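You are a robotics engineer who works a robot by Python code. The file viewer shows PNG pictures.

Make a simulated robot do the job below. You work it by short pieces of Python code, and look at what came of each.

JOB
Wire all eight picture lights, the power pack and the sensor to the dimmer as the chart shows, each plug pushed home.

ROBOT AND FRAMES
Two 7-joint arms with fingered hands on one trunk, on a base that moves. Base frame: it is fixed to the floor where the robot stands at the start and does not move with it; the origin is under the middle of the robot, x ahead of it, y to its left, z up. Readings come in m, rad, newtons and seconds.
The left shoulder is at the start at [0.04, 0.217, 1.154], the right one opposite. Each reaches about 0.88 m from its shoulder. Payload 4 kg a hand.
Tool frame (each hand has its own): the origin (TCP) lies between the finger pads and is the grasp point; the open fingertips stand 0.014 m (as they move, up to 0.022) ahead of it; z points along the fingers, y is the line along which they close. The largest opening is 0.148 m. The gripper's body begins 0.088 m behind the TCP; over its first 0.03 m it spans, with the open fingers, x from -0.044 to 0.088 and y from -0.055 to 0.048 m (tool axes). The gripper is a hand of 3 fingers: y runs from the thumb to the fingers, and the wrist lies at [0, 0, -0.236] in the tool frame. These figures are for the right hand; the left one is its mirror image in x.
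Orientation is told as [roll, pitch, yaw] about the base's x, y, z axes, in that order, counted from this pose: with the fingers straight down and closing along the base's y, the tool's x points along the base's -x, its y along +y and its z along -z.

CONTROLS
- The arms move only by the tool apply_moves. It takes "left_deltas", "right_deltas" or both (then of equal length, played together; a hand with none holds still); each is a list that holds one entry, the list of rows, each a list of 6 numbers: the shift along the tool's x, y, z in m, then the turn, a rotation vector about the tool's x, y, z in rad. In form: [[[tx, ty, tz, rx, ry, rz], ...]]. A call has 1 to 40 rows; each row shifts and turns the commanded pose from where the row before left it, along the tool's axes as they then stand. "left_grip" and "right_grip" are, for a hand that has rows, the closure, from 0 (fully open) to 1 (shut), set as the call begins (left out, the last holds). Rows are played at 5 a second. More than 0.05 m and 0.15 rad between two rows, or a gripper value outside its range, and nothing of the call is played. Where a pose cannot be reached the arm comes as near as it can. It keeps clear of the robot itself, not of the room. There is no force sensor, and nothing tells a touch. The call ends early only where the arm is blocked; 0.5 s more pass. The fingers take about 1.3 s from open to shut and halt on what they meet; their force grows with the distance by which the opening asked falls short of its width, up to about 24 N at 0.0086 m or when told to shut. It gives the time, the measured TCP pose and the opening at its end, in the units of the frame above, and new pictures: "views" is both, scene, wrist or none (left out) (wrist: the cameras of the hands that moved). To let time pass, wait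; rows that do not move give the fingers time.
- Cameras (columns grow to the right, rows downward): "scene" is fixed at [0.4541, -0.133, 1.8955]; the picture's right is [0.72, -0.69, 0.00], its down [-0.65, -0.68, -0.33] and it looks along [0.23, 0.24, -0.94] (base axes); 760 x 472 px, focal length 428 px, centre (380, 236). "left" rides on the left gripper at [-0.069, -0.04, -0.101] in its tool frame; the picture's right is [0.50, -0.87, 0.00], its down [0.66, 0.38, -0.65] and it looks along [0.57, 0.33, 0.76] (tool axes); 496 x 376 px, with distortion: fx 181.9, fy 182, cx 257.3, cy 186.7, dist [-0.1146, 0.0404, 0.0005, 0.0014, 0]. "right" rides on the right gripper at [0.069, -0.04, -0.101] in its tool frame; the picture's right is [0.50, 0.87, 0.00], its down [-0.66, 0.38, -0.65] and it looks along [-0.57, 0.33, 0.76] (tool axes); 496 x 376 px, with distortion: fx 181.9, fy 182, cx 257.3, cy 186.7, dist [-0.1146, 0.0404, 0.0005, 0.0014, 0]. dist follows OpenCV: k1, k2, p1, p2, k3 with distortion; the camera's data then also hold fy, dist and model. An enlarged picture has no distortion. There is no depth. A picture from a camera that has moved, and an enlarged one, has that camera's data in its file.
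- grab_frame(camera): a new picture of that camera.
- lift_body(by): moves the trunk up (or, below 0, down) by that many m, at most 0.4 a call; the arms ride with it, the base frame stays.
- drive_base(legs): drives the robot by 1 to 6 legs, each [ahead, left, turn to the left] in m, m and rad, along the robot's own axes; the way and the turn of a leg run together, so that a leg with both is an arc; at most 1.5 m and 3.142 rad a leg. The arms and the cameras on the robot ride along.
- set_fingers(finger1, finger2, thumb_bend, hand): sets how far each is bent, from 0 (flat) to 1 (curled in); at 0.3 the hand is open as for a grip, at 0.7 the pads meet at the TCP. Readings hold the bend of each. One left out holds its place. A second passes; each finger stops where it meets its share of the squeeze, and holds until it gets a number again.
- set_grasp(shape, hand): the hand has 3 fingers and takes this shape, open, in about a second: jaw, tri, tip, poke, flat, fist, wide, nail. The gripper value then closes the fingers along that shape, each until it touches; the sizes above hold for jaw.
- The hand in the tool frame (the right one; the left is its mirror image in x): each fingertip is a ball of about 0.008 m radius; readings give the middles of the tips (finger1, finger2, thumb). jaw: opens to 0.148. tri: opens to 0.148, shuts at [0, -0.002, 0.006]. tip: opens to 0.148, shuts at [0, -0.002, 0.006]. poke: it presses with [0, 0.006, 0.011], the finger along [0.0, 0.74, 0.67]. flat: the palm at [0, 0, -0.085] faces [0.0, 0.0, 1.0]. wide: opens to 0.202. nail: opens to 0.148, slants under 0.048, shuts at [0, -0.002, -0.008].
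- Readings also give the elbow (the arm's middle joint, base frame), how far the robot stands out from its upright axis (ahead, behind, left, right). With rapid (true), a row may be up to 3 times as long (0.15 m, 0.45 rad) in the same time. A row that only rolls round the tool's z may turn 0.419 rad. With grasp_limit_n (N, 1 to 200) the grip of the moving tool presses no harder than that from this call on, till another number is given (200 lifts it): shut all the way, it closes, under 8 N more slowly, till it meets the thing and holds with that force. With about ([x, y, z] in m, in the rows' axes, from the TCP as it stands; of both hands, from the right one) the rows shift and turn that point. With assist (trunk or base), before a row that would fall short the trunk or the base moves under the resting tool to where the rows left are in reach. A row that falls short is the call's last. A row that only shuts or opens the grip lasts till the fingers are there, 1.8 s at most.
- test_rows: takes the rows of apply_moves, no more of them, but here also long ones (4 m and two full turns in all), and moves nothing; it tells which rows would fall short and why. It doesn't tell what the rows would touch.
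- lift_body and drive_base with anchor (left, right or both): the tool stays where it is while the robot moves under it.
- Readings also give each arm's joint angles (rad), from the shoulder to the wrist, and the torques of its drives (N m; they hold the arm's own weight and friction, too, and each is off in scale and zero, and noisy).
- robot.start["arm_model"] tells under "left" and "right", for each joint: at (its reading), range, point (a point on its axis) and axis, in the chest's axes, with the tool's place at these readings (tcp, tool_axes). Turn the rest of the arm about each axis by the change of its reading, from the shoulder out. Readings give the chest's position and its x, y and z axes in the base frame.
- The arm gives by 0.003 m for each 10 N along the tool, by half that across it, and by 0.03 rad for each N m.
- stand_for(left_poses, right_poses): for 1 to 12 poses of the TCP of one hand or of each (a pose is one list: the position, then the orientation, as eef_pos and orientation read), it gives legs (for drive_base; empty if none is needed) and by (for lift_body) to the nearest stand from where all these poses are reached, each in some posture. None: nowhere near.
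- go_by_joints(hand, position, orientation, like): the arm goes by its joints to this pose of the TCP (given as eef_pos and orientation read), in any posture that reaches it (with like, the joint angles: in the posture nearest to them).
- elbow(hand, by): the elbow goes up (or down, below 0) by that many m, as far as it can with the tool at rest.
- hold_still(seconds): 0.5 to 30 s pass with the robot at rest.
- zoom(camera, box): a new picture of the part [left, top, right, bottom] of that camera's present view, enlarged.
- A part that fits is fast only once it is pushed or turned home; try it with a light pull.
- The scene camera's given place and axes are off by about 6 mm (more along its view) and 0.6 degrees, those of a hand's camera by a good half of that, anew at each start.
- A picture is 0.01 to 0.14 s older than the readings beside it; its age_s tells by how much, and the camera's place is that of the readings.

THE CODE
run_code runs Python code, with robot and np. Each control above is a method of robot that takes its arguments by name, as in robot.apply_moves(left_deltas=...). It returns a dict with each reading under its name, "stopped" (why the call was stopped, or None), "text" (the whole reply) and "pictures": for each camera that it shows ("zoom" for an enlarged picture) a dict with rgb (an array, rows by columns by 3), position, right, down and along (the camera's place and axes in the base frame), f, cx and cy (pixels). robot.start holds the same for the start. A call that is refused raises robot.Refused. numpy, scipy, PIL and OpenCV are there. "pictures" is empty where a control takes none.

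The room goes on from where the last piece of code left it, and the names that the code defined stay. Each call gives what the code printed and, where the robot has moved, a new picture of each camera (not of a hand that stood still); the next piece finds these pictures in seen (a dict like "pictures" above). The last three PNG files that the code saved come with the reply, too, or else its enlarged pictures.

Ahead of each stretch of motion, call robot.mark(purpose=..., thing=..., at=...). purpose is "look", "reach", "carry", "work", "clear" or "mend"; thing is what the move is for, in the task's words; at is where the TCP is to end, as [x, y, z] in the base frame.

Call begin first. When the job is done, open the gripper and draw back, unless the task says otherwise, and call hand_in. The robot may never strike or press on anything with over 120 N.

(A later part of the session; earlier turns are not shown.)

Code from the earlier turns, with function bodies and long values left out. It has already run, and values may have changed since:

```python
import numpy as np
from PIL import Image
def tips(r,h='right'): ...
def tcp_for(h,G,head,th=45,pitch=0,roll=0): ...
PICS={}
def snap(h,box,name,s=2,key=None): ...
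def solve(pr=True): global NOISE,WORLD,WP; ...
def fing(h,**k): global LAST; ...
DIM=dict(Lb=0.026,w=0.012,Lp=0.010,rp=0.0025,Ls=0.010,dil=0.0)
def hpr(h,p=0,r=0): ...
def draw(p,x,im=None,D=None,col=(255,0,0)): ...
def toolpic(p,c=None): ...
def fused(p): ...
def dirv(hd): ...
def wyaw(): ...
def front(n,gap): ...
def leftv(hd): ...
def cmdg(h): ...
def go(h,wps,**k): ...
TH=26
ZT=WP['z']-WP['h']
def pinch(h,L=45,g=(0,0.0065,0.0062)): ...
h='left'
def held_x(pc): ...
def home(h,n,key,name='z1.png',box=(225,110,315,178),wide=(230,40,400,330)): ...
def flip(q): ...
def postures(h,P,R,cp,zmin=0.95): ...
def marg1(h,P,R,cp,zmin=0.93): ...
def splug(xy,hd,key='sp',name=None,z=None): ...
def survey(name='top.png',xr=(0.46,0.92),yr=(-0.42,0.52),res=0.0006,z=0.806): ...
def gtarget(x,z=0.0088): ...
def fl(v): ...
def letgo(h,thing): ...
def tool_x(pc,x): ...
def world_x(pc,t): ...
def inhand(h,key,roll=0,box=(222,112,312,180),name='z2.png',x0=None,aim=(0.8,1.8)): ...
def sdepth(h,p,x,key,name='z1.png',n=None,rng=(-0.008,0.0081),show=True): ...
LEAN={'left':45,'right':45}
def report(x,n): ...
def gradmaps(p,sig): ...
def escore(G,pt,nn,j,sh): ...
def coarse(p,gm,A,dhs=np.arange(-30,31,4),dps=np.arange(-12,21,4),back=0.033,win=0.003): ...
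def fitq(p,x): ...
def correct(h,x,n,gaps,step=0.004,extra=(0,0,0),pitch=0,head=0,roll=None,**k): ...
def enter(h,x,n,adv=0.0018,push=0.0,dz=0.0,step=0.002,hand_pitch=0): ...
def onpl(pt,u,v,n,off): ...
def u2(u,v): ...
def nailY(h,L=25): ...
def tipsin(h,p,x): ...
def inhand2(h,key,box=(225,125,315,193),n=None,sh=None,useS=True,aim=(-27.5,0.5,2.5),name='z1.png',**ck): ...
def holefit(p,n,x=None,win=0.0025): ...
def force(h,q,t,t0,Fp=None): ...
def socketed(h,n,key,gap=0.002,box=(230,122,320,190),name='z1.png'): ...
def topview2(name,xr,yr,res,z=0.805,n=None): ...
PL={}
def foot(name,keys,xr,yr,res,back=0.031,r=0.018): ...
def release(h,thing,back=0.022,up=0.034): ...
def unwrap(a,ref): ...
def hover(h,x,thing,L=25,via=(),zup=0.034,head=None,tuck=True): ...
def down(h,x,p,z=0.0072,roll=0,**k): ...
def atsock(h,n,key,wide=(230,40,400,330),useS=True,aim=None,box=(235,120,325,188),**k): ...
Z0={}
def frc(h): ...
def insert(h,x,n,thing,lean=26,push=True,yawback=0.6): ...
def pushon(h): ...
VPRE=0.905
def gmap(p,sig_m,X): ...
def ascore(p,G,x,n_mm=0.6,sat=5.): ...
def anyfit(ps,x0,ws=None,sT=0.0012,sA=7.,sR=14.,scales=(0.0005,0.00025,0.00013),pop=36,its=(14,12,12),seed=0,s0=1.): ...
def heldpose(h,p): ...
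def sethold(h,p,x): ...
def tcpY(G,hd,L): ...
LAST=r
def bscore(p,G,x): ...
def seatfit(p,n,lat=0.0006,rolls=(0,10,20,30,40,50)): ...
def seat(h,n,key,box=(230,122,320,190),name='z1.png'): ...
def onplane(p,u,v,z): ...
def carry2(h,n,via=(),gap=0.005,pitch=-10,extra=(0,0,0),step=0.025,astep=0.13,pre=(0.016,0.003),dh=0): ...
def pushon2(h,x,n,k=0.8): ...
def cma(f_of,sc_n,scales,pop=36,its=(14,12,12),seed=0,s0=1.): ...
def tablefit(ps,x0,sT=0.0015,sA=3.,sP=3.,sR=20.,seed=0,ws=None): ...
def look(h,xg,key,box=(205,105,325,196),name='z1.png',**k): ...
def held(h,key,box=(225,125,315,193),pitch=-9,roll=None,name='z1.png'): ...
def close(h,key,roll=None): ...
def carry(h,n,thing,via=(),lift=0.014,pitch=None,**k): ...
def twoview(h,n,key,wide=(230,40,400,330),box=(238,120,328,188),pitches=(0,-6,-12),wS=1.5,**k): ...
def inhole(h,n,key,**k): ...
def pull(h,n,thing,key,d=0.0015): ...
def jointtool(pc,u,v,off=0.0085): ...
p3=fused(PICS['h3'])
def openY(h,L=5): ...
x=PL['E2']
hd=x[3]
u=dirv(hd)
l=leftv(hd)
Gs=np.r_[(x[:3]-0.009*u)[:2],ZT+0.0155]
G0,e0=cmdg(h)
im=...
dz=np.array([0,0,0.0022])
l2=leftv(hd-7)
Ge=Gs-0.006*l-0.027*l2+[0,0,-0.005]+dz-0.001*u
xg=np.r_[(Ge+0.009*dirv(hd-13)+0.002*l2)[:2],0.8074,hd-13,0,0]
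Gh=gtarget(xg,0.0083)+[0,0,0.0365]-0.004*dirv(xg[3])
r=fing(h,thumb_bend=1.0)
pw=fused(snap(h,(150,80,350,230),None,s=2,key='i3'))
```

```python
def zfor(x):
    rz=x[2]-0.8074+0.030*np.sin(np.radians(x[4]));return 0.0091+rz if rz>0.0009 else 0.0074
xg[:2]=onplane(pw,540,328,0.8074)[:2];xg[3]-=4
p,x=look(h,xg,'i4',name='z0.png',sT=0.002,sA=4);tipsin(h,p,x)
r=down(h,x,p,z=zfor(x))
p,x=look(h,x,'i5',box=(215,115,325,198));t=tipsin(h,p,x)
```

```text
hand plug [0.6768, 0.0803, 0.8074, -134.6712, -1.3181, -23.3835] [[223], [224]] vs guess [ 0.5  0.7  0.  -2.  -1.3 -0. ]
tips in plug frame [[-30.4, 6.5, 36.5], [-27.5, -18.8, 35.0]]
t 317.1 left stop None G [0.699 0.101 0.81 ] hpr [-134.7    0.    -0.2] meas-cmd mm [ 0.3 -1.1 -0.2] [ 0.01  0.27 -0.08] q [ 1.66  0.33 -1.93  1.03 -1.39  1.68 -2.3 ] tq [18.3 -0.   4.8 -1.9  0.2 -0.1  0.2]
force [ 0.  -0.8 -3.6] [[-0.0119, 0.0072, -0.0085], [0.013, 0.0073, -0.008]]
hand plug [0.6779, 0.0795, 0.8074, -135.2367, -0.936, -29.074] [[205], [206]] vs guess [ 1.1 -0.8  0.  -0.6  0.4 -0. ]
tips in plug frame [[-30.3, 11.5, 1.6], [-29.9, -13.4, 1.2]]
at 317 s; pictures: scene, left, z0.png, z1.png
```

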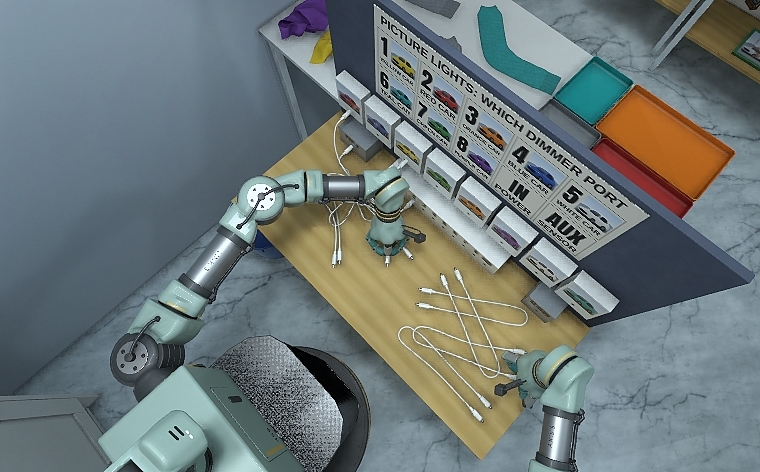

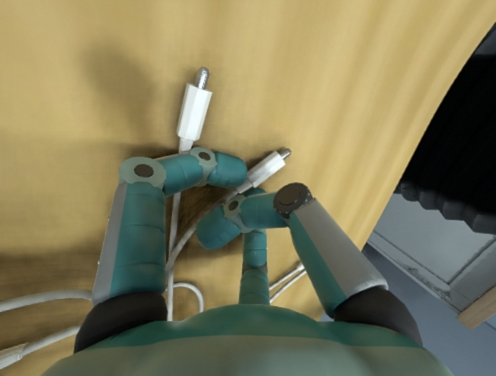

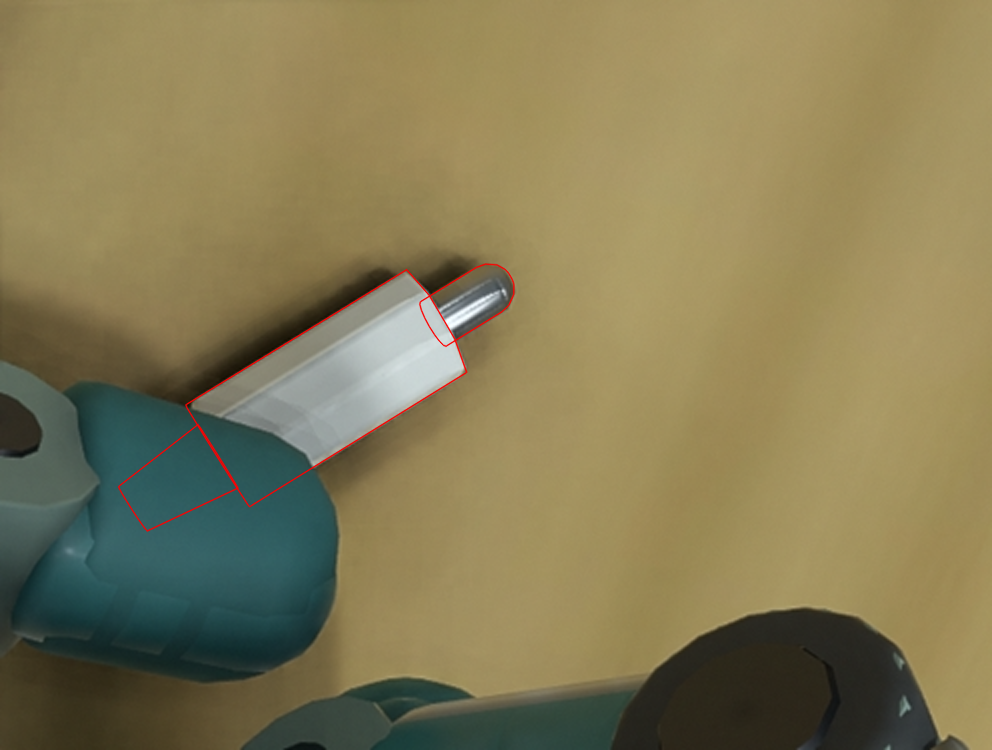

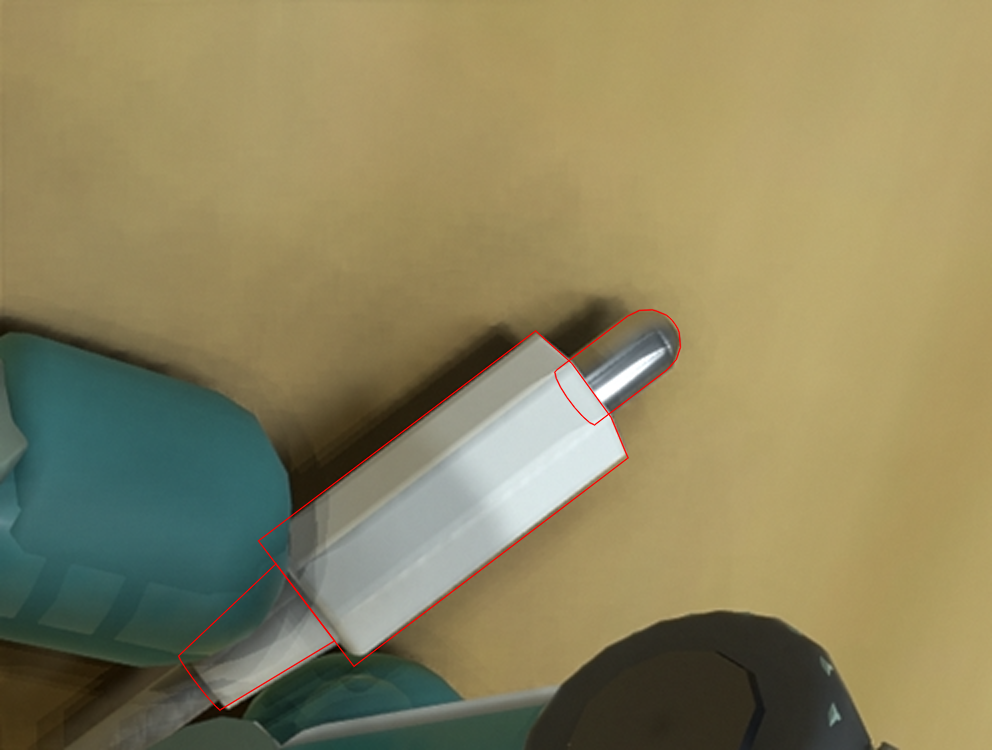

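```python
p,x=close(h,'i6',roll=x[5])
```

```text
bend [0.73, 0.73, 1.0] r [0.01  0.011 0.027] z [-0.006 -0.006 -0.041] pair dist 0.0427
[[-0.0094, 0.004, -0.0056], [0.0102, 0.0029, -0.0065]] tip distance 19.7
score [[243], [243]] slide -2.0 in hand: yaw,pitch [ 0.1 -2.2] tips [[-30.8, 11.6, 4.2], [-30.2, -8.0, 5.5]]
at 319 s; pictures: scene, left, z1.png
```

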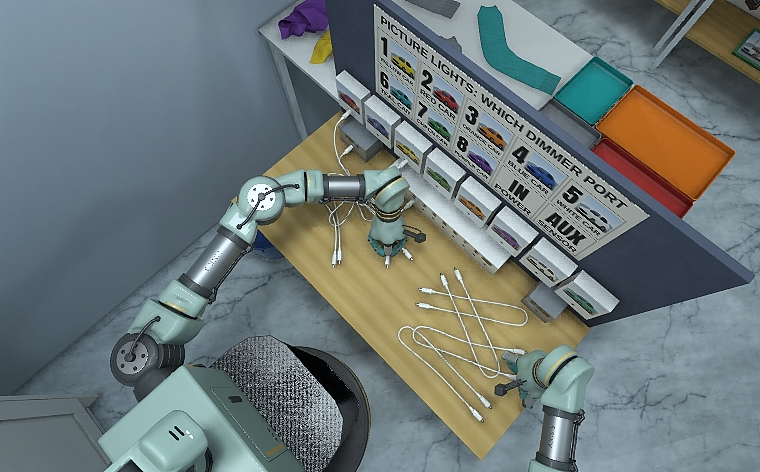

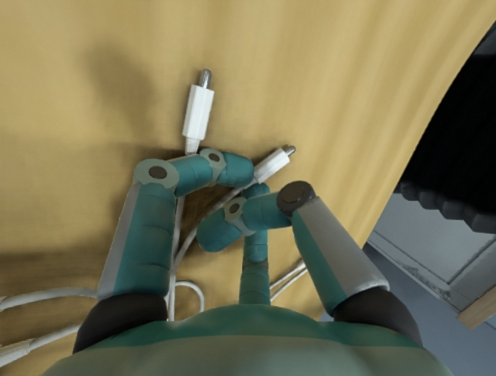

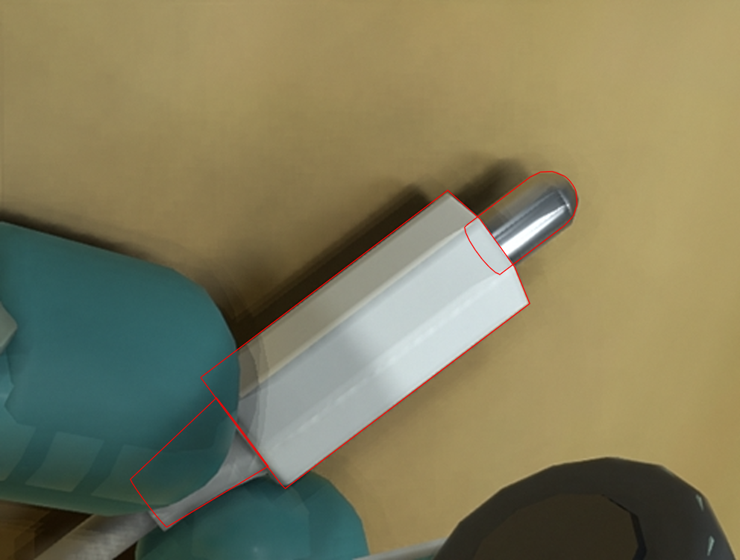

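```python
def lifted(h,n,thing,up=0.022,turn=0.0,d=(0,0,0)):
    G0,e0=cmdg(h);Z0[h]=np.array(LAST[h+'_joint torques']);robot.mark(purpose='carry',thing=thing,at=fl(tcp_for(h,front(n,0.005),wyaw(),TH,min(e0[1]+3,0))[0]))
    r=go(h,[(G0+[0,0,up*0.4],*e0,0.007),(G0+[0,0,up]+np.array(d),e0[0]+turn,e0[1],e0[2],0.012)],pr=False);T=np.array(r[h+'_fingertips']);dist=np.linalg.norm(T[0]-T[1])*1e3;print(T[:2].tolist(),'tip distance',round(dist,1));return dist
ok=lifted(h,'3','orange light cable to dimmer port 3',up=0.026,turn=5,d=(0.003,0,0))
p,x=held(h,'i7',pitch=-4,name='z0.png')
if ok>14:
    pt=min(cmdg(h)[1][1]+2,0)
    r=carry2(h,'3',via=[(np.array([0.745,0.075,0.852]),-70,pt,0,0.028),(np.array([0.795,0.102,0.843]),-18,pt,0,0.025)],pitch=pt,gap=0.006,pre=(0.012,0.003));frc(h)
    p,x=twoview(h,'3','i8')
```

```text
[[-0.006, 0.0022, -0.0057], [0.0082, 0.0042, -0.0064]] tip distance 14.4
score [[65], [65]] slide -0.5 in hand: yaw,pitch [-2.8  0.3] tips [[-31.2, 8.2, 4.5], [-32.6, -6.1, 4.3]]
t 325.1 left stop None G [0.828 0.114 0.826] hpr [ 0.6 -0.1  0.3] meas-cmd mm [-2.4 -0.9 -2.1] [-0.05 -0.11  0.3 ] q [ 1.81  0.32 -2.05  1.37 -2.03  1.2   0.86] tq [19.8  1.1  5.9 -2.2 -0.4 -0.3  0.2]
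[[-0.006, 0.0022, -0.0057], [0.0082, 0.0042, -0.0064]] tip distance 14.4 elbow [0.5184, 0.3064, 1.127]
force [1.1 0.3 4.3]
locate [ 0.   2.1 -0.7] hole [ 0. -0.  0.] 629 scene hole [-0.   0.1  0. ] 597
 mono [21] 4.7 slide 5.0 both [16, 17] 21 mid [-33.7   3.4   8.1] tip-socket [ -6.4   1.5 -10.9] F-socket [-15.6   0.8 -10.1] head,pitch 4.2 4.9
 mono [21] 4.4 slide 0.6 both [19, 18] 44 mid [-32.8   0.6   4.3] tip-socket [-7.6 -1.2 -9.1] F-socket [-16.8  -0.7  -7.9] head,pitch -3.5 7.7
 mono [47] -18.1 slide -0.6 both [54, 10] 46 mid [-34.7   4.6   1. ] tip-socket [-7.  -8.7 11.7] F-socket [-15.9  -7.4   9.2] head,pitch -8.0 -15.8
in hand: yaw,pitch [-10.6 -15.5] tips [[-35.0, 11.7, 1.3], [-34.5, -2.6, 0.8]]
tip-socket [-7.  -8.7 11.7] F-socket [-15.9  -7.4   9.2] head,pitch -8.0 -15.8
at 325 s; pictures: scene, left, z0.png, z1.png
```

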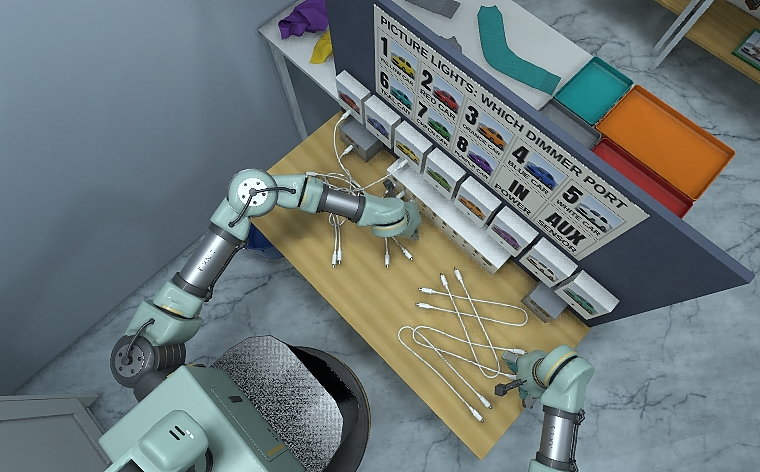

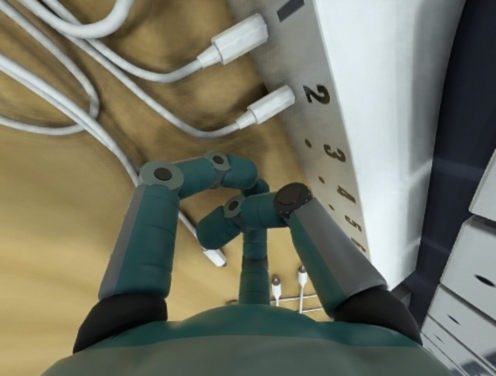

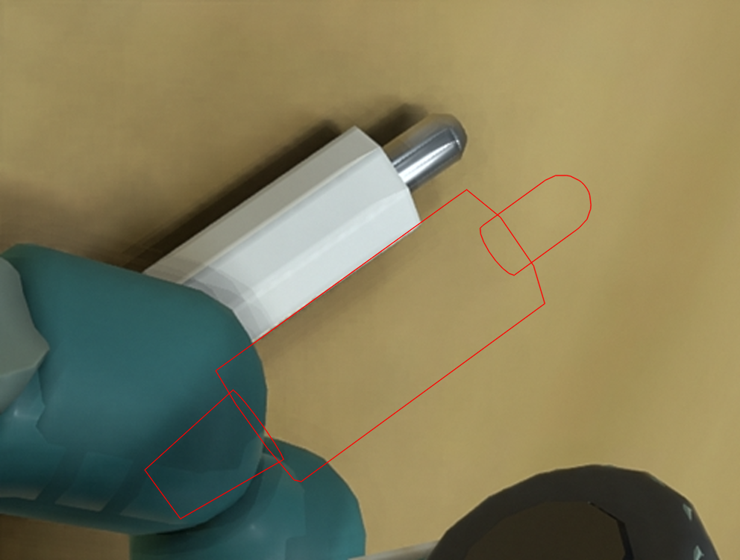

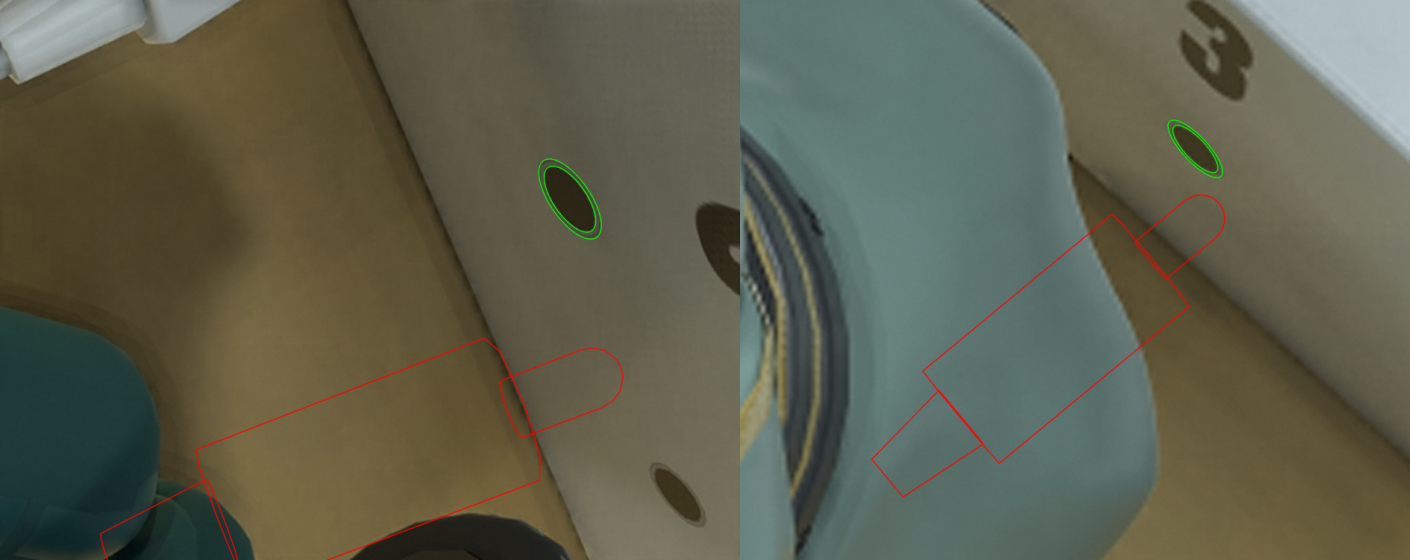

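```python
PL['E2'],im=splug((0.6775,0.0795),-135,key='spE2',name='z2.png')
def hover(h,x,thing,L=25,via=(),zup=0.036,head=None,purpose='reach',step=0.03):
    nailY(h,L);G=gtarget(x,0.0083);hd=x[3] if head is None else head;robot.mark(purpose=purpose,thing=thing,at=fl(tcp_for(h,G,hd,TH)[0]))
    G0,e0=cmdg(h);Gh=G+[0,0,zup]-0.004*dirv(hd);zz=max(G0[2],Gh[2])+0.012
    mid=(np.r_[(G0[:2]+Gh[:2])/2-[0.015,0],zz],(e0[0]+hd)/2,e0[1]/2,e0[2]/2,0.035)
    r=go(h,(list(via) or [mid])+[(Gh,hd,0,0,step)],astep=0.14,**{h+'_grip':VPRE});T=np.array(r[h+'_fingertips'])
    if max(abs(T[:,2]+0.008))>0.0025 or abs(T[2][1]+0.015)>0.003:globals()['LAST']=robot.hold_still(seconds=0.5)
    r=fing(h,thumb_bend=1.0);print('elbow',r[h+'_elbow']);return r
def zfor(x):return 0.0093+max(x[2]-0.8074+0.030*np.sin(np.radians(x[4])),0)
r=hover(h,PL['E2'],'plug for port 3',purpose='mend',via=[(np.array([0.775,0.108,0.85]),-25,0,0,0.02)])
p,x=look(h,PL['E2'],'i9');tipsin(h,p,x)
```

```text
scene plug [0.6735, 0.0769, 0.8074, -133.46, 0.0, 6.9903] (0.61, [130])
t 329.4 left stop None G [0.695 0.1   0.844] hpr [-133.4    0.3   -0.1] meas-cmd mm [-1.3 -1.6 -1.7] [ 0.03  0.31 -0.06] q [ 1.72  0.35 -1.91  1.08 -1.41  1.72 -2.24] tq [19.8  0.9  5.8 -1.7  0.4  0.1  0.2]
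bend [0.71, 0.71, 0.98] r [0.015 0.014 0.026] z [-0.007 -0.007 -0.035] pair dist 0.0357
elbow [0.5214, 0.3157, 1.1012]
hand plug [0.6747, 0.0769, 0.8074, -132.2417, -2.754, 18.2599] [[224], [224]] vs guess [ 1.2 -0.   0.   1.2 -2.8  0. ]
tips in plug frame [[-28.8, 13.5, 36.0], [-28.7, -12.2, 36.3]]
at 330 s; pictures: scene, left, z2.png, z1.png
```

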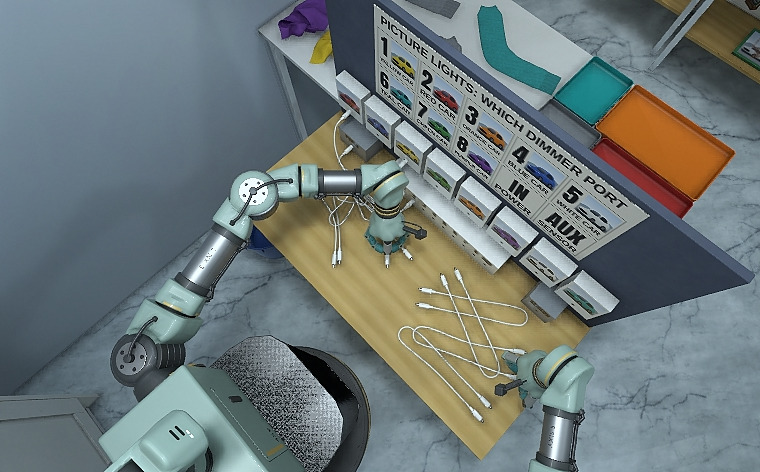

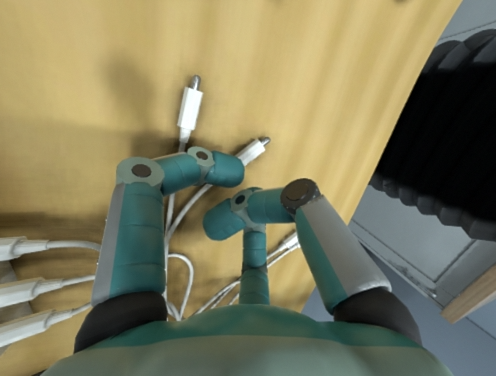

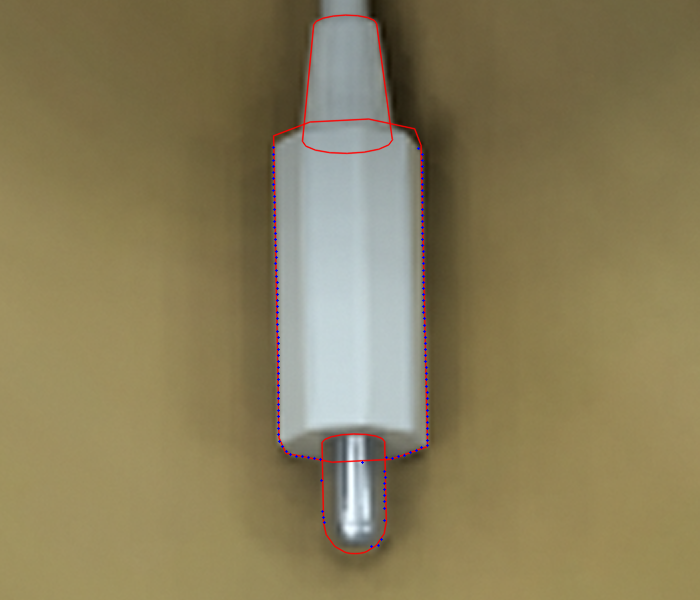

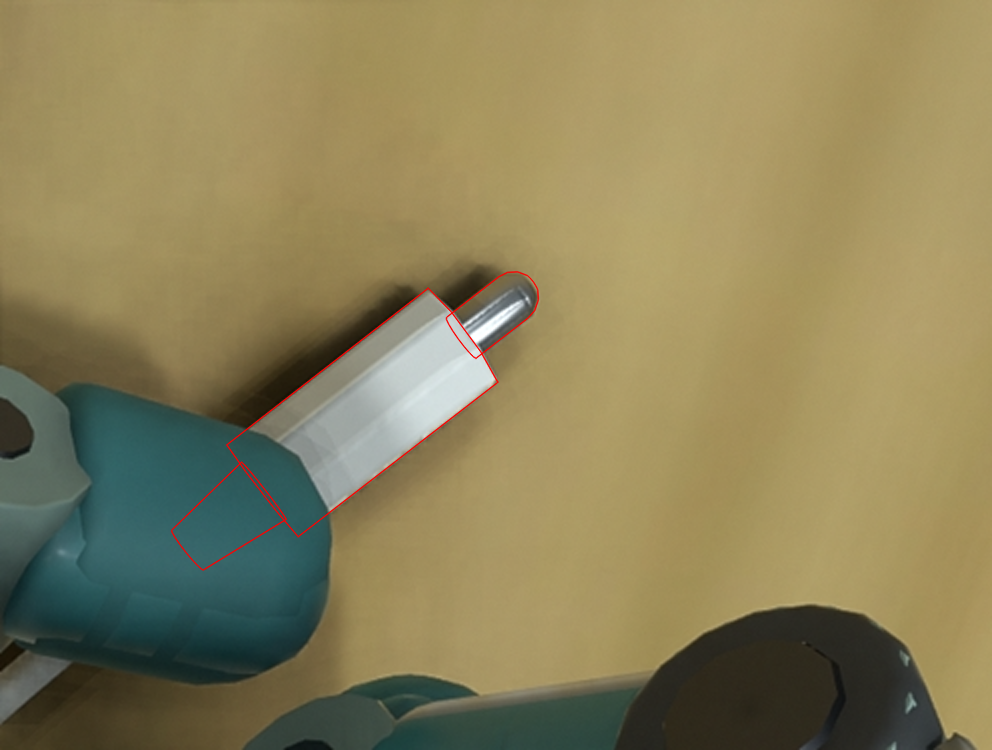

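```python
def tablefit(ps,x0,sT=0.0015,sA=3.,sP=3.,sR=20.,seed=0,ws=None,pmin=-0.3):
    """plug with its nose on the table: x, y, heading, pitch, roll"""
    sc=np.array([sT,sT,sA,sP,sR]);ws=ws or [1]*len(ps)
    def X(y):x=np.array(x0,float);x[[0,1,3,4,5]]+=y*sc;x[4]=max(x[4],pmin);return x
    def f_of(s):
        Gs=[gmap(p,s,x0[:3]) for p in ps];return lambda y:sum(w*ascore(p,G,X(y)) for w,p,G in zip(ws,ps,Gs))-0.8*(y@y)
    x=X(cma(f_of,5,(0.0005,0.00025,0.00013),seed=seed));return x,[round(ascore(p,gmap(p,0.00013,x0[:3]),x)) for p in ps]
x,q=tablefit([p],np.r_[x[:3],-133.5,0,x[5]]);print(x,q)
r=down(h,x,p,z=zfor(x))
p,x=look(h,x,'i10',box=(215,115,325,198));t=tipsin(h,p,x)
```

```text
[   0.675    0.077    0.807 -133.296   -0.3     17.777] [222]
t 332.2 left stop None G [0.696 0.098 0.811] hpr [-133.3    0.4   -0.1] meas-cmd mm [ 0.1 -1.6 -1.3] [ 0.09  0.55 -0.12] q [ 1.66  0.35 -1.9   1.08 -1.42  1.66 -2.23] tq [20.   0.5  5.5 -1.8  0.4  0.1  0.2]
force [-0.2 -0.5 -0.8] [[-0.0129, 0.0073, -0.0074], [0.0128, 0.0067, -0.0074]]
hand plug [0.675, 0.0772, 0.8074, -132.5145, -0.3, 15.812] [[213], [213]] vs guess [ 0.1  0.1  0.   0.8  0.  -0. ]
tips in plug frame [[-28.8, 13.5, 1.3], [-28.6, -12.2, 1.6]]
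at 332 s; pictures: scene, left, z1.png
```

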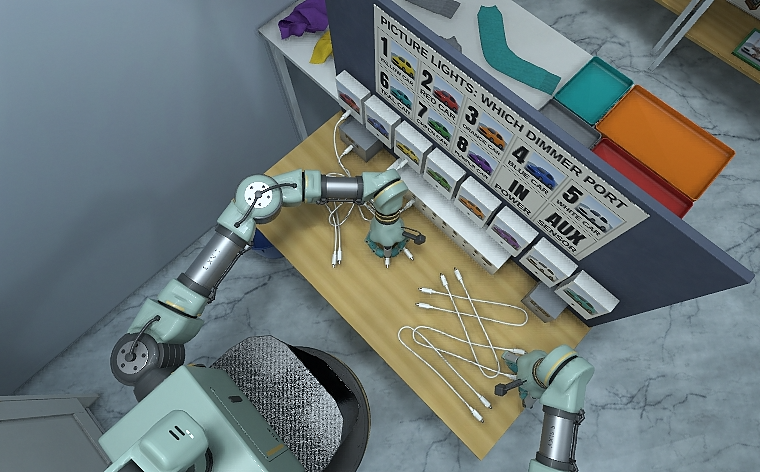

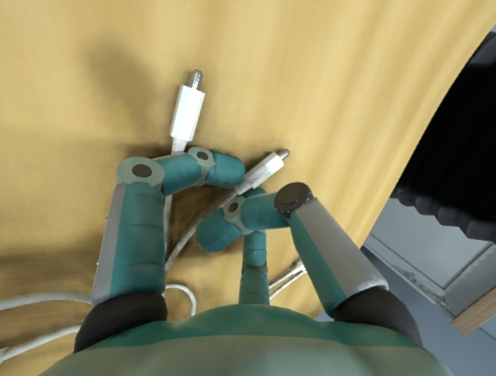

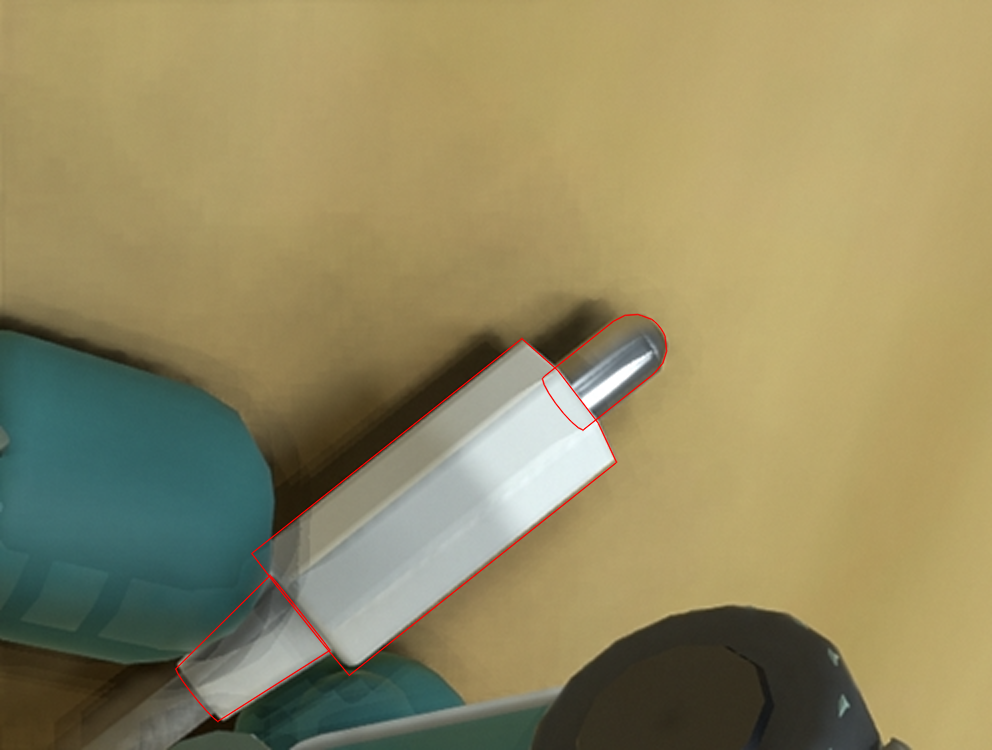

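```python
def trim(h,t,dz=2.8,da=-29.6):
    G,e=cmdg(h);m=t.mean(0);d=np.array([da-m[0],-m[1],dz-m[2]])*1e-3;print('trim',(d*1e3).round(1));return go(h,[(G+hpr(e[0])@d,*e,0.003)])
r=trim(h,t)
p,x=look(h,x,'i11',box=(215,115,325,198),name=None);t=tipsin(h,p,x)
if 2.0<t[:,2].mean()<3.8:p,x=close(h,'i12',roll=x[5])
```

```text
trim [-0.9 -0.7  1.4]
t 332.9 left stop None G [0.694 0.099 0.812] hpr [-133.4    0.2   -0.2] meas-cmd mm [-1.4 -1.8 -1.3] [-0.03  0.43 -0.23] q [ 1.66  0.35 -1.9   1.08 -1.42  1.66 -2.23] tq [20.8  1.6  5.6 -2.1  0.4  0.2  0.1]
hand plug [0.6748, 0.0765, 0.8074, -133.5022, -0.3, 16.635] [[222], [222]] vs guess [-0.2 -0.7  0.  -1.   0.   0. ]
tips in plug frame [[-29.4, 11.8, 2.4], [-28.8, -13.9, 2.8]]
bend [0.75, 0.76, 1.0] r [0.01  0.008 0.028] z [-0.012 -0.012 -0.04 ] pair dist 0.0389
[[-0.0096, 0.0019, -0.0121], [0.0084, 0.0007, -0.012]] tip distance 18.0
score [[254], [256]] slide -2.6 in hand: yaw,pitch [ 1.4 -4.6] tips [[-34.6, 10.4, 4.2], [-33.8, -7.6, 4.6]]
at 334 s; pictures: scene, z1.png
```

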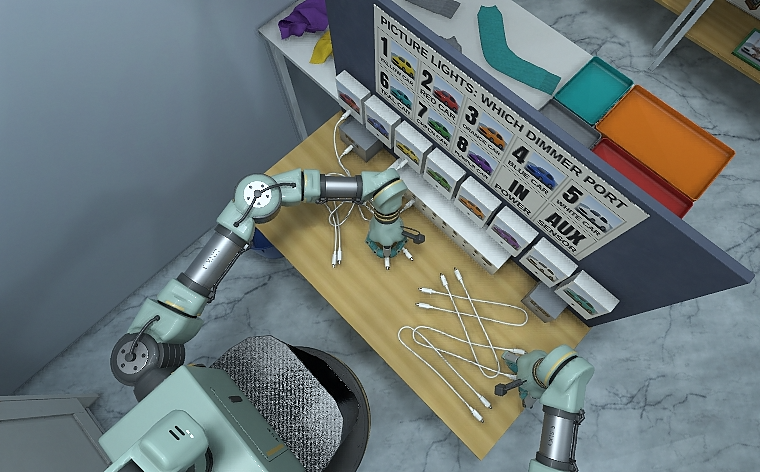

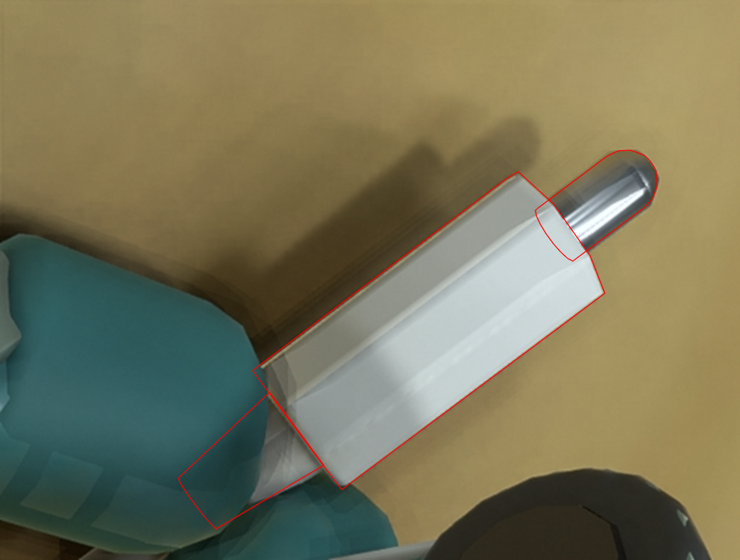

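```python
def stillheld(h,key):
    box=(225,125,315,193)
    if h=='right':box=(496-box[2]+18,box[1],496-box[0]+18,box[3])
    p=fused(snap(h,box,None,s=2,key=key));x,q,m=anyfit([p],heldpose(h,p),its=(10,8,6));print('held score',q,m.round(1),end=' ')
    if q[0]>130:sethold(h,p,x)
    else:Image.fromarray(draw(p,x)).save('z0.png')
    return q[0]>130
d=lifted(h,'3','orange light cable to dimmer port 3',up=0.024,turn=6,d=(0.003,0,0))
if d>15 and stillheld(h,'i13'):
    pt=min(cmdg(h)[1][1]+2,0)
    r=carry2(h,'3',via=[(np.array([0.745,0.075,0.852]),-70,pt,0,0.028),(np.array([0.795,0.102,0.843]),-18,pt,0,0.025)],pitch=pt,gap=0.006,pre=(0.012,0.003));frc(h)
    p,x=twoview(h,'3','i14')
```

```text
[[-0.0096, 0.0019, -0.0121], [0.0084, 0.0007, -0.012]] tip distance 18.0
held score [248] [-1.2  0.3 -1.5  0.2 -0.3 -0.1] in hand: yaw,pitch [ 2.7 -6.4] tips [[-34.5, 11.9, 6.1], [-34.1, -6.2, 6.4]]
t 339.6 left stop None G [0.83  0.114 0.826] hpr [ 0.5 -4.7  0.3] meas-cmd mm [-0.8 -0.9 -1.7] [-0.14 -0.03  0.31] q [ 1.78  0.34 -2.03  1.35 -1.98  1.19  0.72] tq [19.8  0.8  6.2 -2.4 -0.2 -0.4  0.1]
[[-0.0096, 0.0019, -0.0121], [0.0084, 0.0007, -0.012]] tip distance 18.0 elbow [0.5159, 0.3129, 1.1193]
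force [ 4.2 -0.8 -1.6]
locate [-0.8  1.3 -0.3] hole [ 0. -0.  0.] 619 scene hole [-0.   0.1  0. ] 582
 mono [209] -8.5 slide 0.2 both [210, 74] 316 mid [-33.9   1.5   3.9] tip-socket [-7.5  1.3  2.5] F-socket [-16.7   1.4   1.1] head,pitch -0.9 -8.6
 mono [210] -10.3 slide -0.6 both [209, 74] 315 mid [-33.9   1.6   4.1] tip-socket [-7.5  1.3  2.5] F-socket [-16.7   1.4   1. ] head,pitch -0.7 -8.8
 mono [211] -8.7 slide 0.2 both [209, 74] 315 mid [-33.9   1.6   4.1] tip-socket [-7.5  1.3  2.5] F-socket [-16.7   1.4   1.1] head,pitch -0.8 -8.8
in hand: yaw,pitch [  1.9 -10.4] tips [[-34.2, 10.6, 3.8], [-33.6, -7.5, 4.1]]
tip-socket [-7.5  1.3  2.5] F-socket [-16.7   1.4   1.1] head,pitch -0.9 -8.6
at 340 s; pictures: scene, left, z1.png
```

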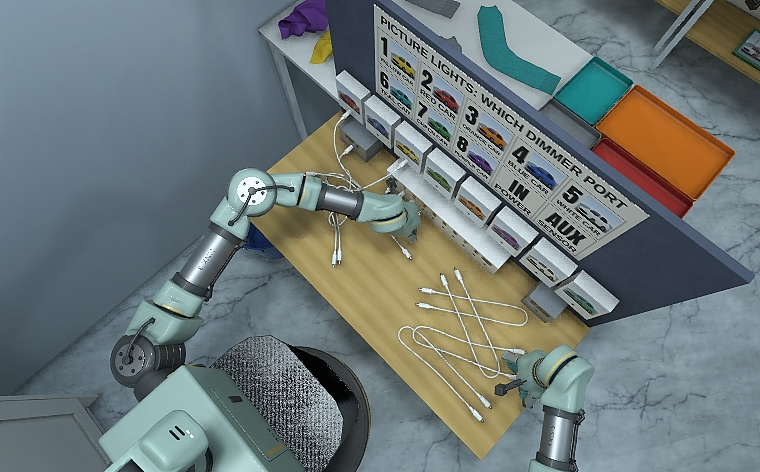

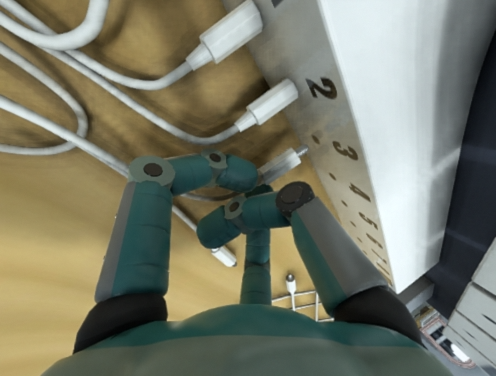

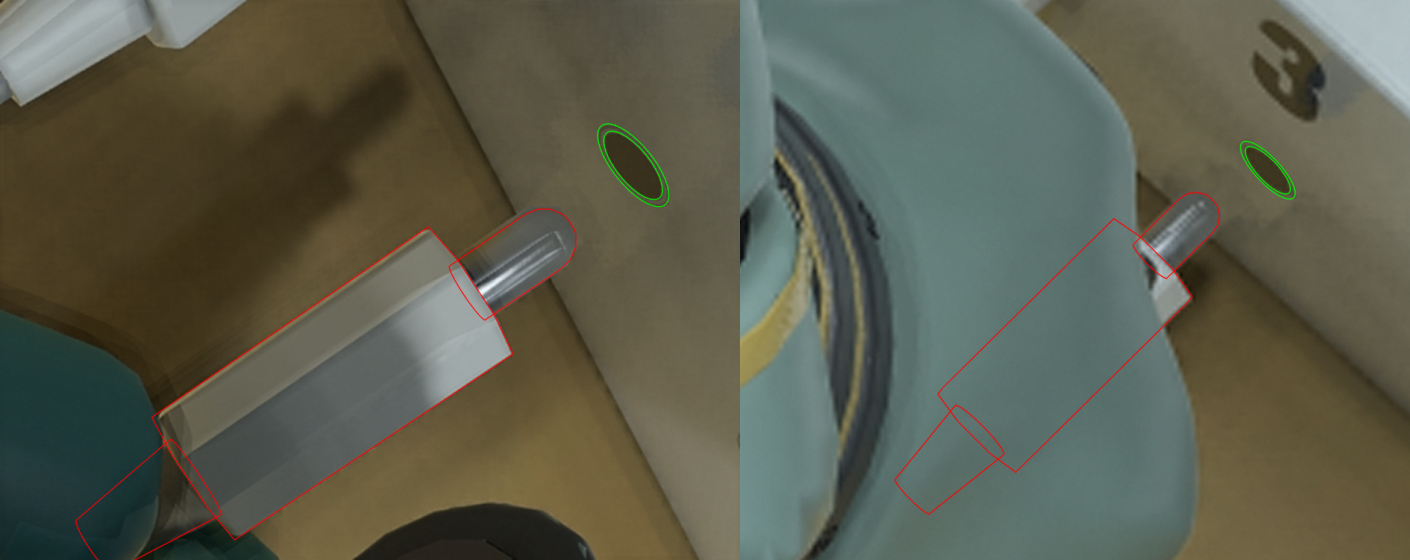

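```python
def plugin(h,x,n,thing,key,k=0.6):
    import shutil
    r=insert(h,x,n,thing,lean=26,push=False);p,x=inhole(h,n,key+'a');shutil.move('z1.png','z0.png')
    tip=(x[:3]+hpr(x[3],x[4])[:,0]*DIM['Lp']-WORLD[n])@hpr(wyaw())*1e3
    if tip[0]>1.2 and np.hypot(tip[1],tip[2])<1.6 and abs(x[4])<6 and abs(x[3]-wyaw())<6:
        r=pushon2(h,x,n,k=k);seat(h,n,key+'b')
    else:print('not pushed')
    return p,x
p,x=plugin(h,x,'3','plug in dimmer port 3','i15')
```

```text
lean now 23.2 hand heading -2.9
t 341.9 None tcp [0.811 0.113 0.823] meas-cmd [-2.9 -2.4 -2. ] tq [22.2  1.9  6.8 -3.2 -1.  -0.7  0.2]
[[-0.0083, 0.003, -0.0124], [0.0077, 0.0037, -0.0113]]
force [2.4 0.9 2.8]
locate [ 0.4  1.  -0.3] hole [-0.5  0.5 -0.4] 419 scene hole [-0.1  0.2  0. ] 320
 mono [198] -1.5 slide -1.0 both [197, 57] 272 mid [-34.9   1.2   3.3] tip-socket [2.6 0.2 0.4] F-socket [-6.7  0.   0.2] head,pitch 1.0 -1.6
in hand: yaw,pitch [ 1.5 -0.5] tips [[-34.6, 9.2, 4.0], [-35.2, -6.8, 2.7]]
tip-socket [2.6 0.2 0.4] F-socket [-6.7  0.   0.2] head,pitch 1.0 -1.6
tail error [-0.   0.5  0.7]
t 343.7 None tcp [0.823 0.114 0.827] meas-cmd [-7.7 -1.6 -2.2] tq [24.4  2.6  6.9 -7.4 -2.8 -2.4  0.2]
[[-0.0079, 0.0081, -0.0114], [0.0084, 0.0077, -0.0108]]
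force [15.2  1.   1.6]
hand gap -0.25 121 102  scene gap 7.0 2 0
at 344 s; pictures: scene, left, z0.png, z1.png
```

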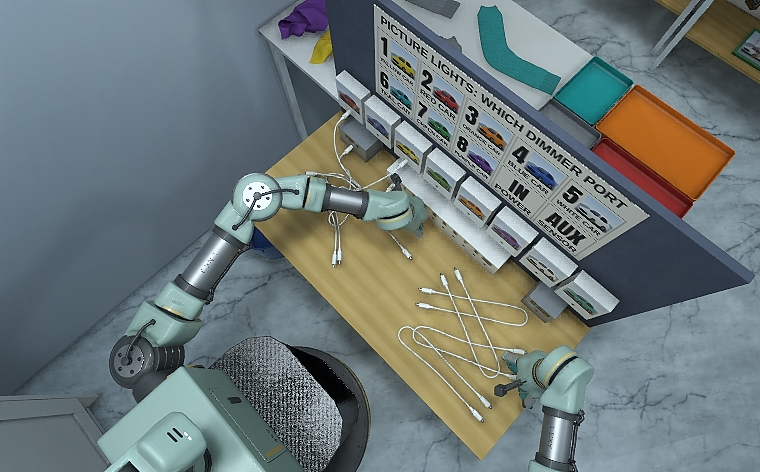

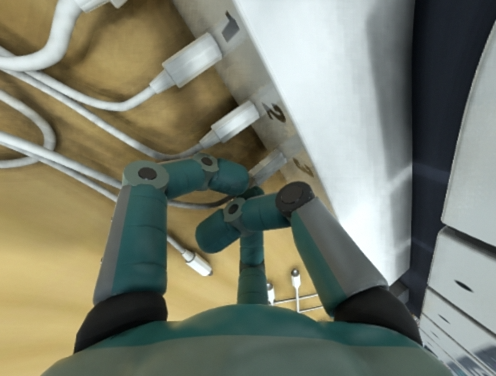

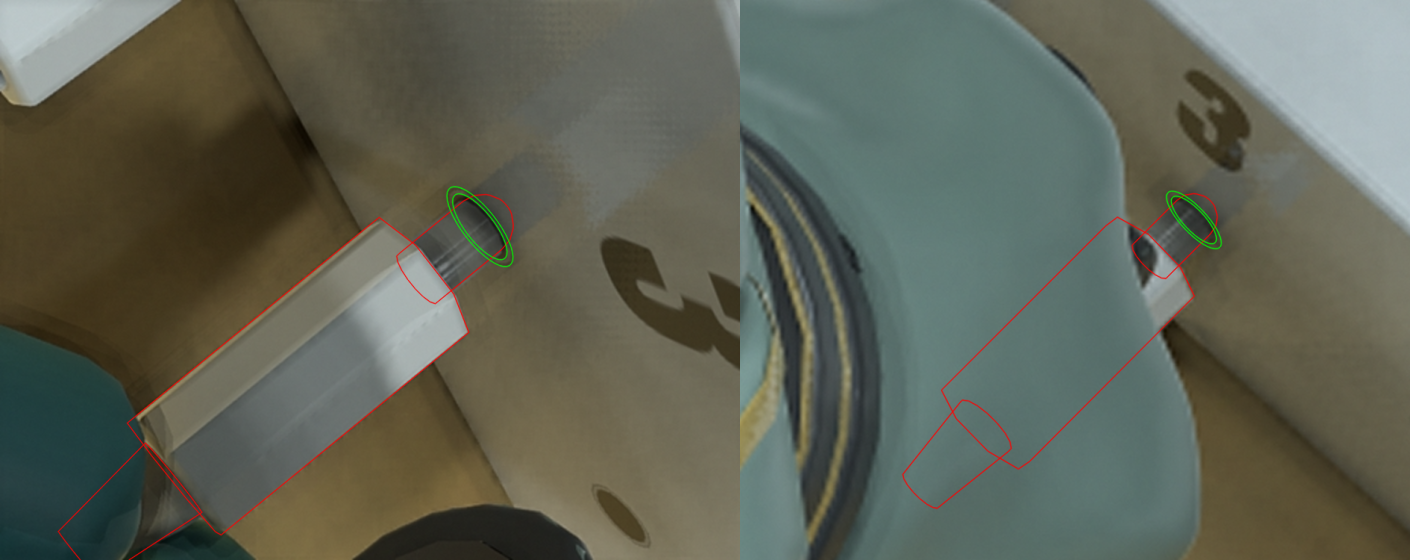

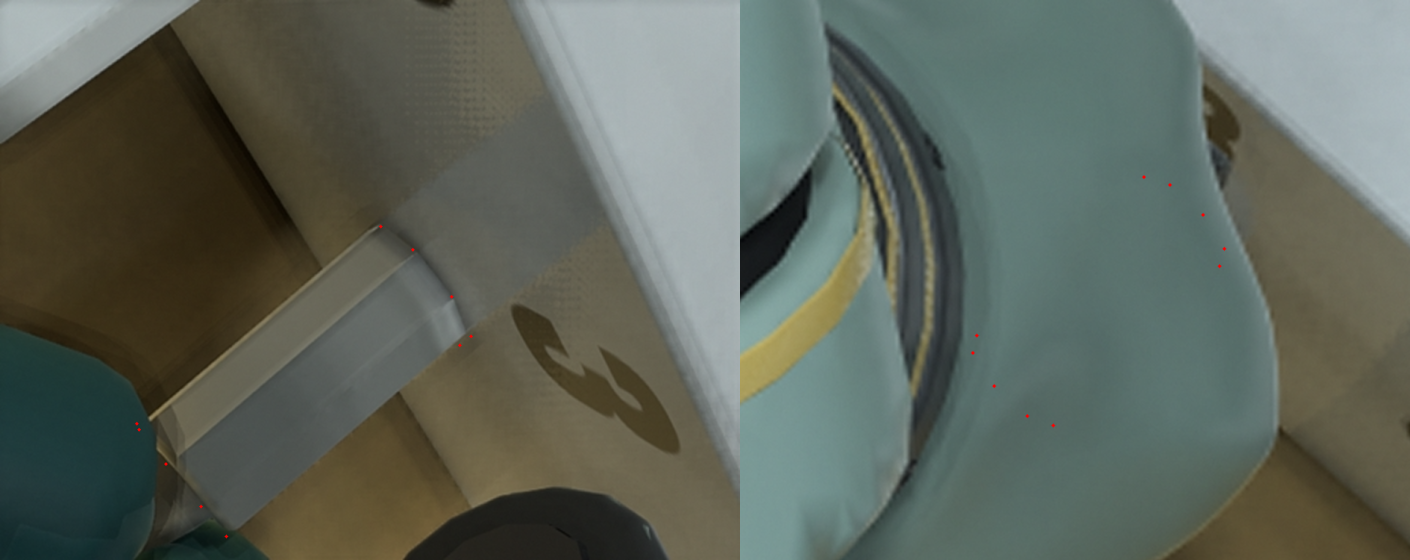

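```python
_=pull(h,'3','plug in dimmer port 3','i16')
topview2('top.png',(0.60,0.86),(0.20,0.52),0.00026,z=0.808)
```

```text
t 344.7 None tcp [0.818 0.114 0.823] meas-cmd [ 2.8 -1.  -2.4] tq [20.2  1.4  5.5 -1.3  0.1  0.4  0.2]
force [-4.9  2.   1.8]
hand gap 0.0 132 102  scene gap 0.0 36 15
at 345 s; pictures: scene, left, z1.png, top.png
```

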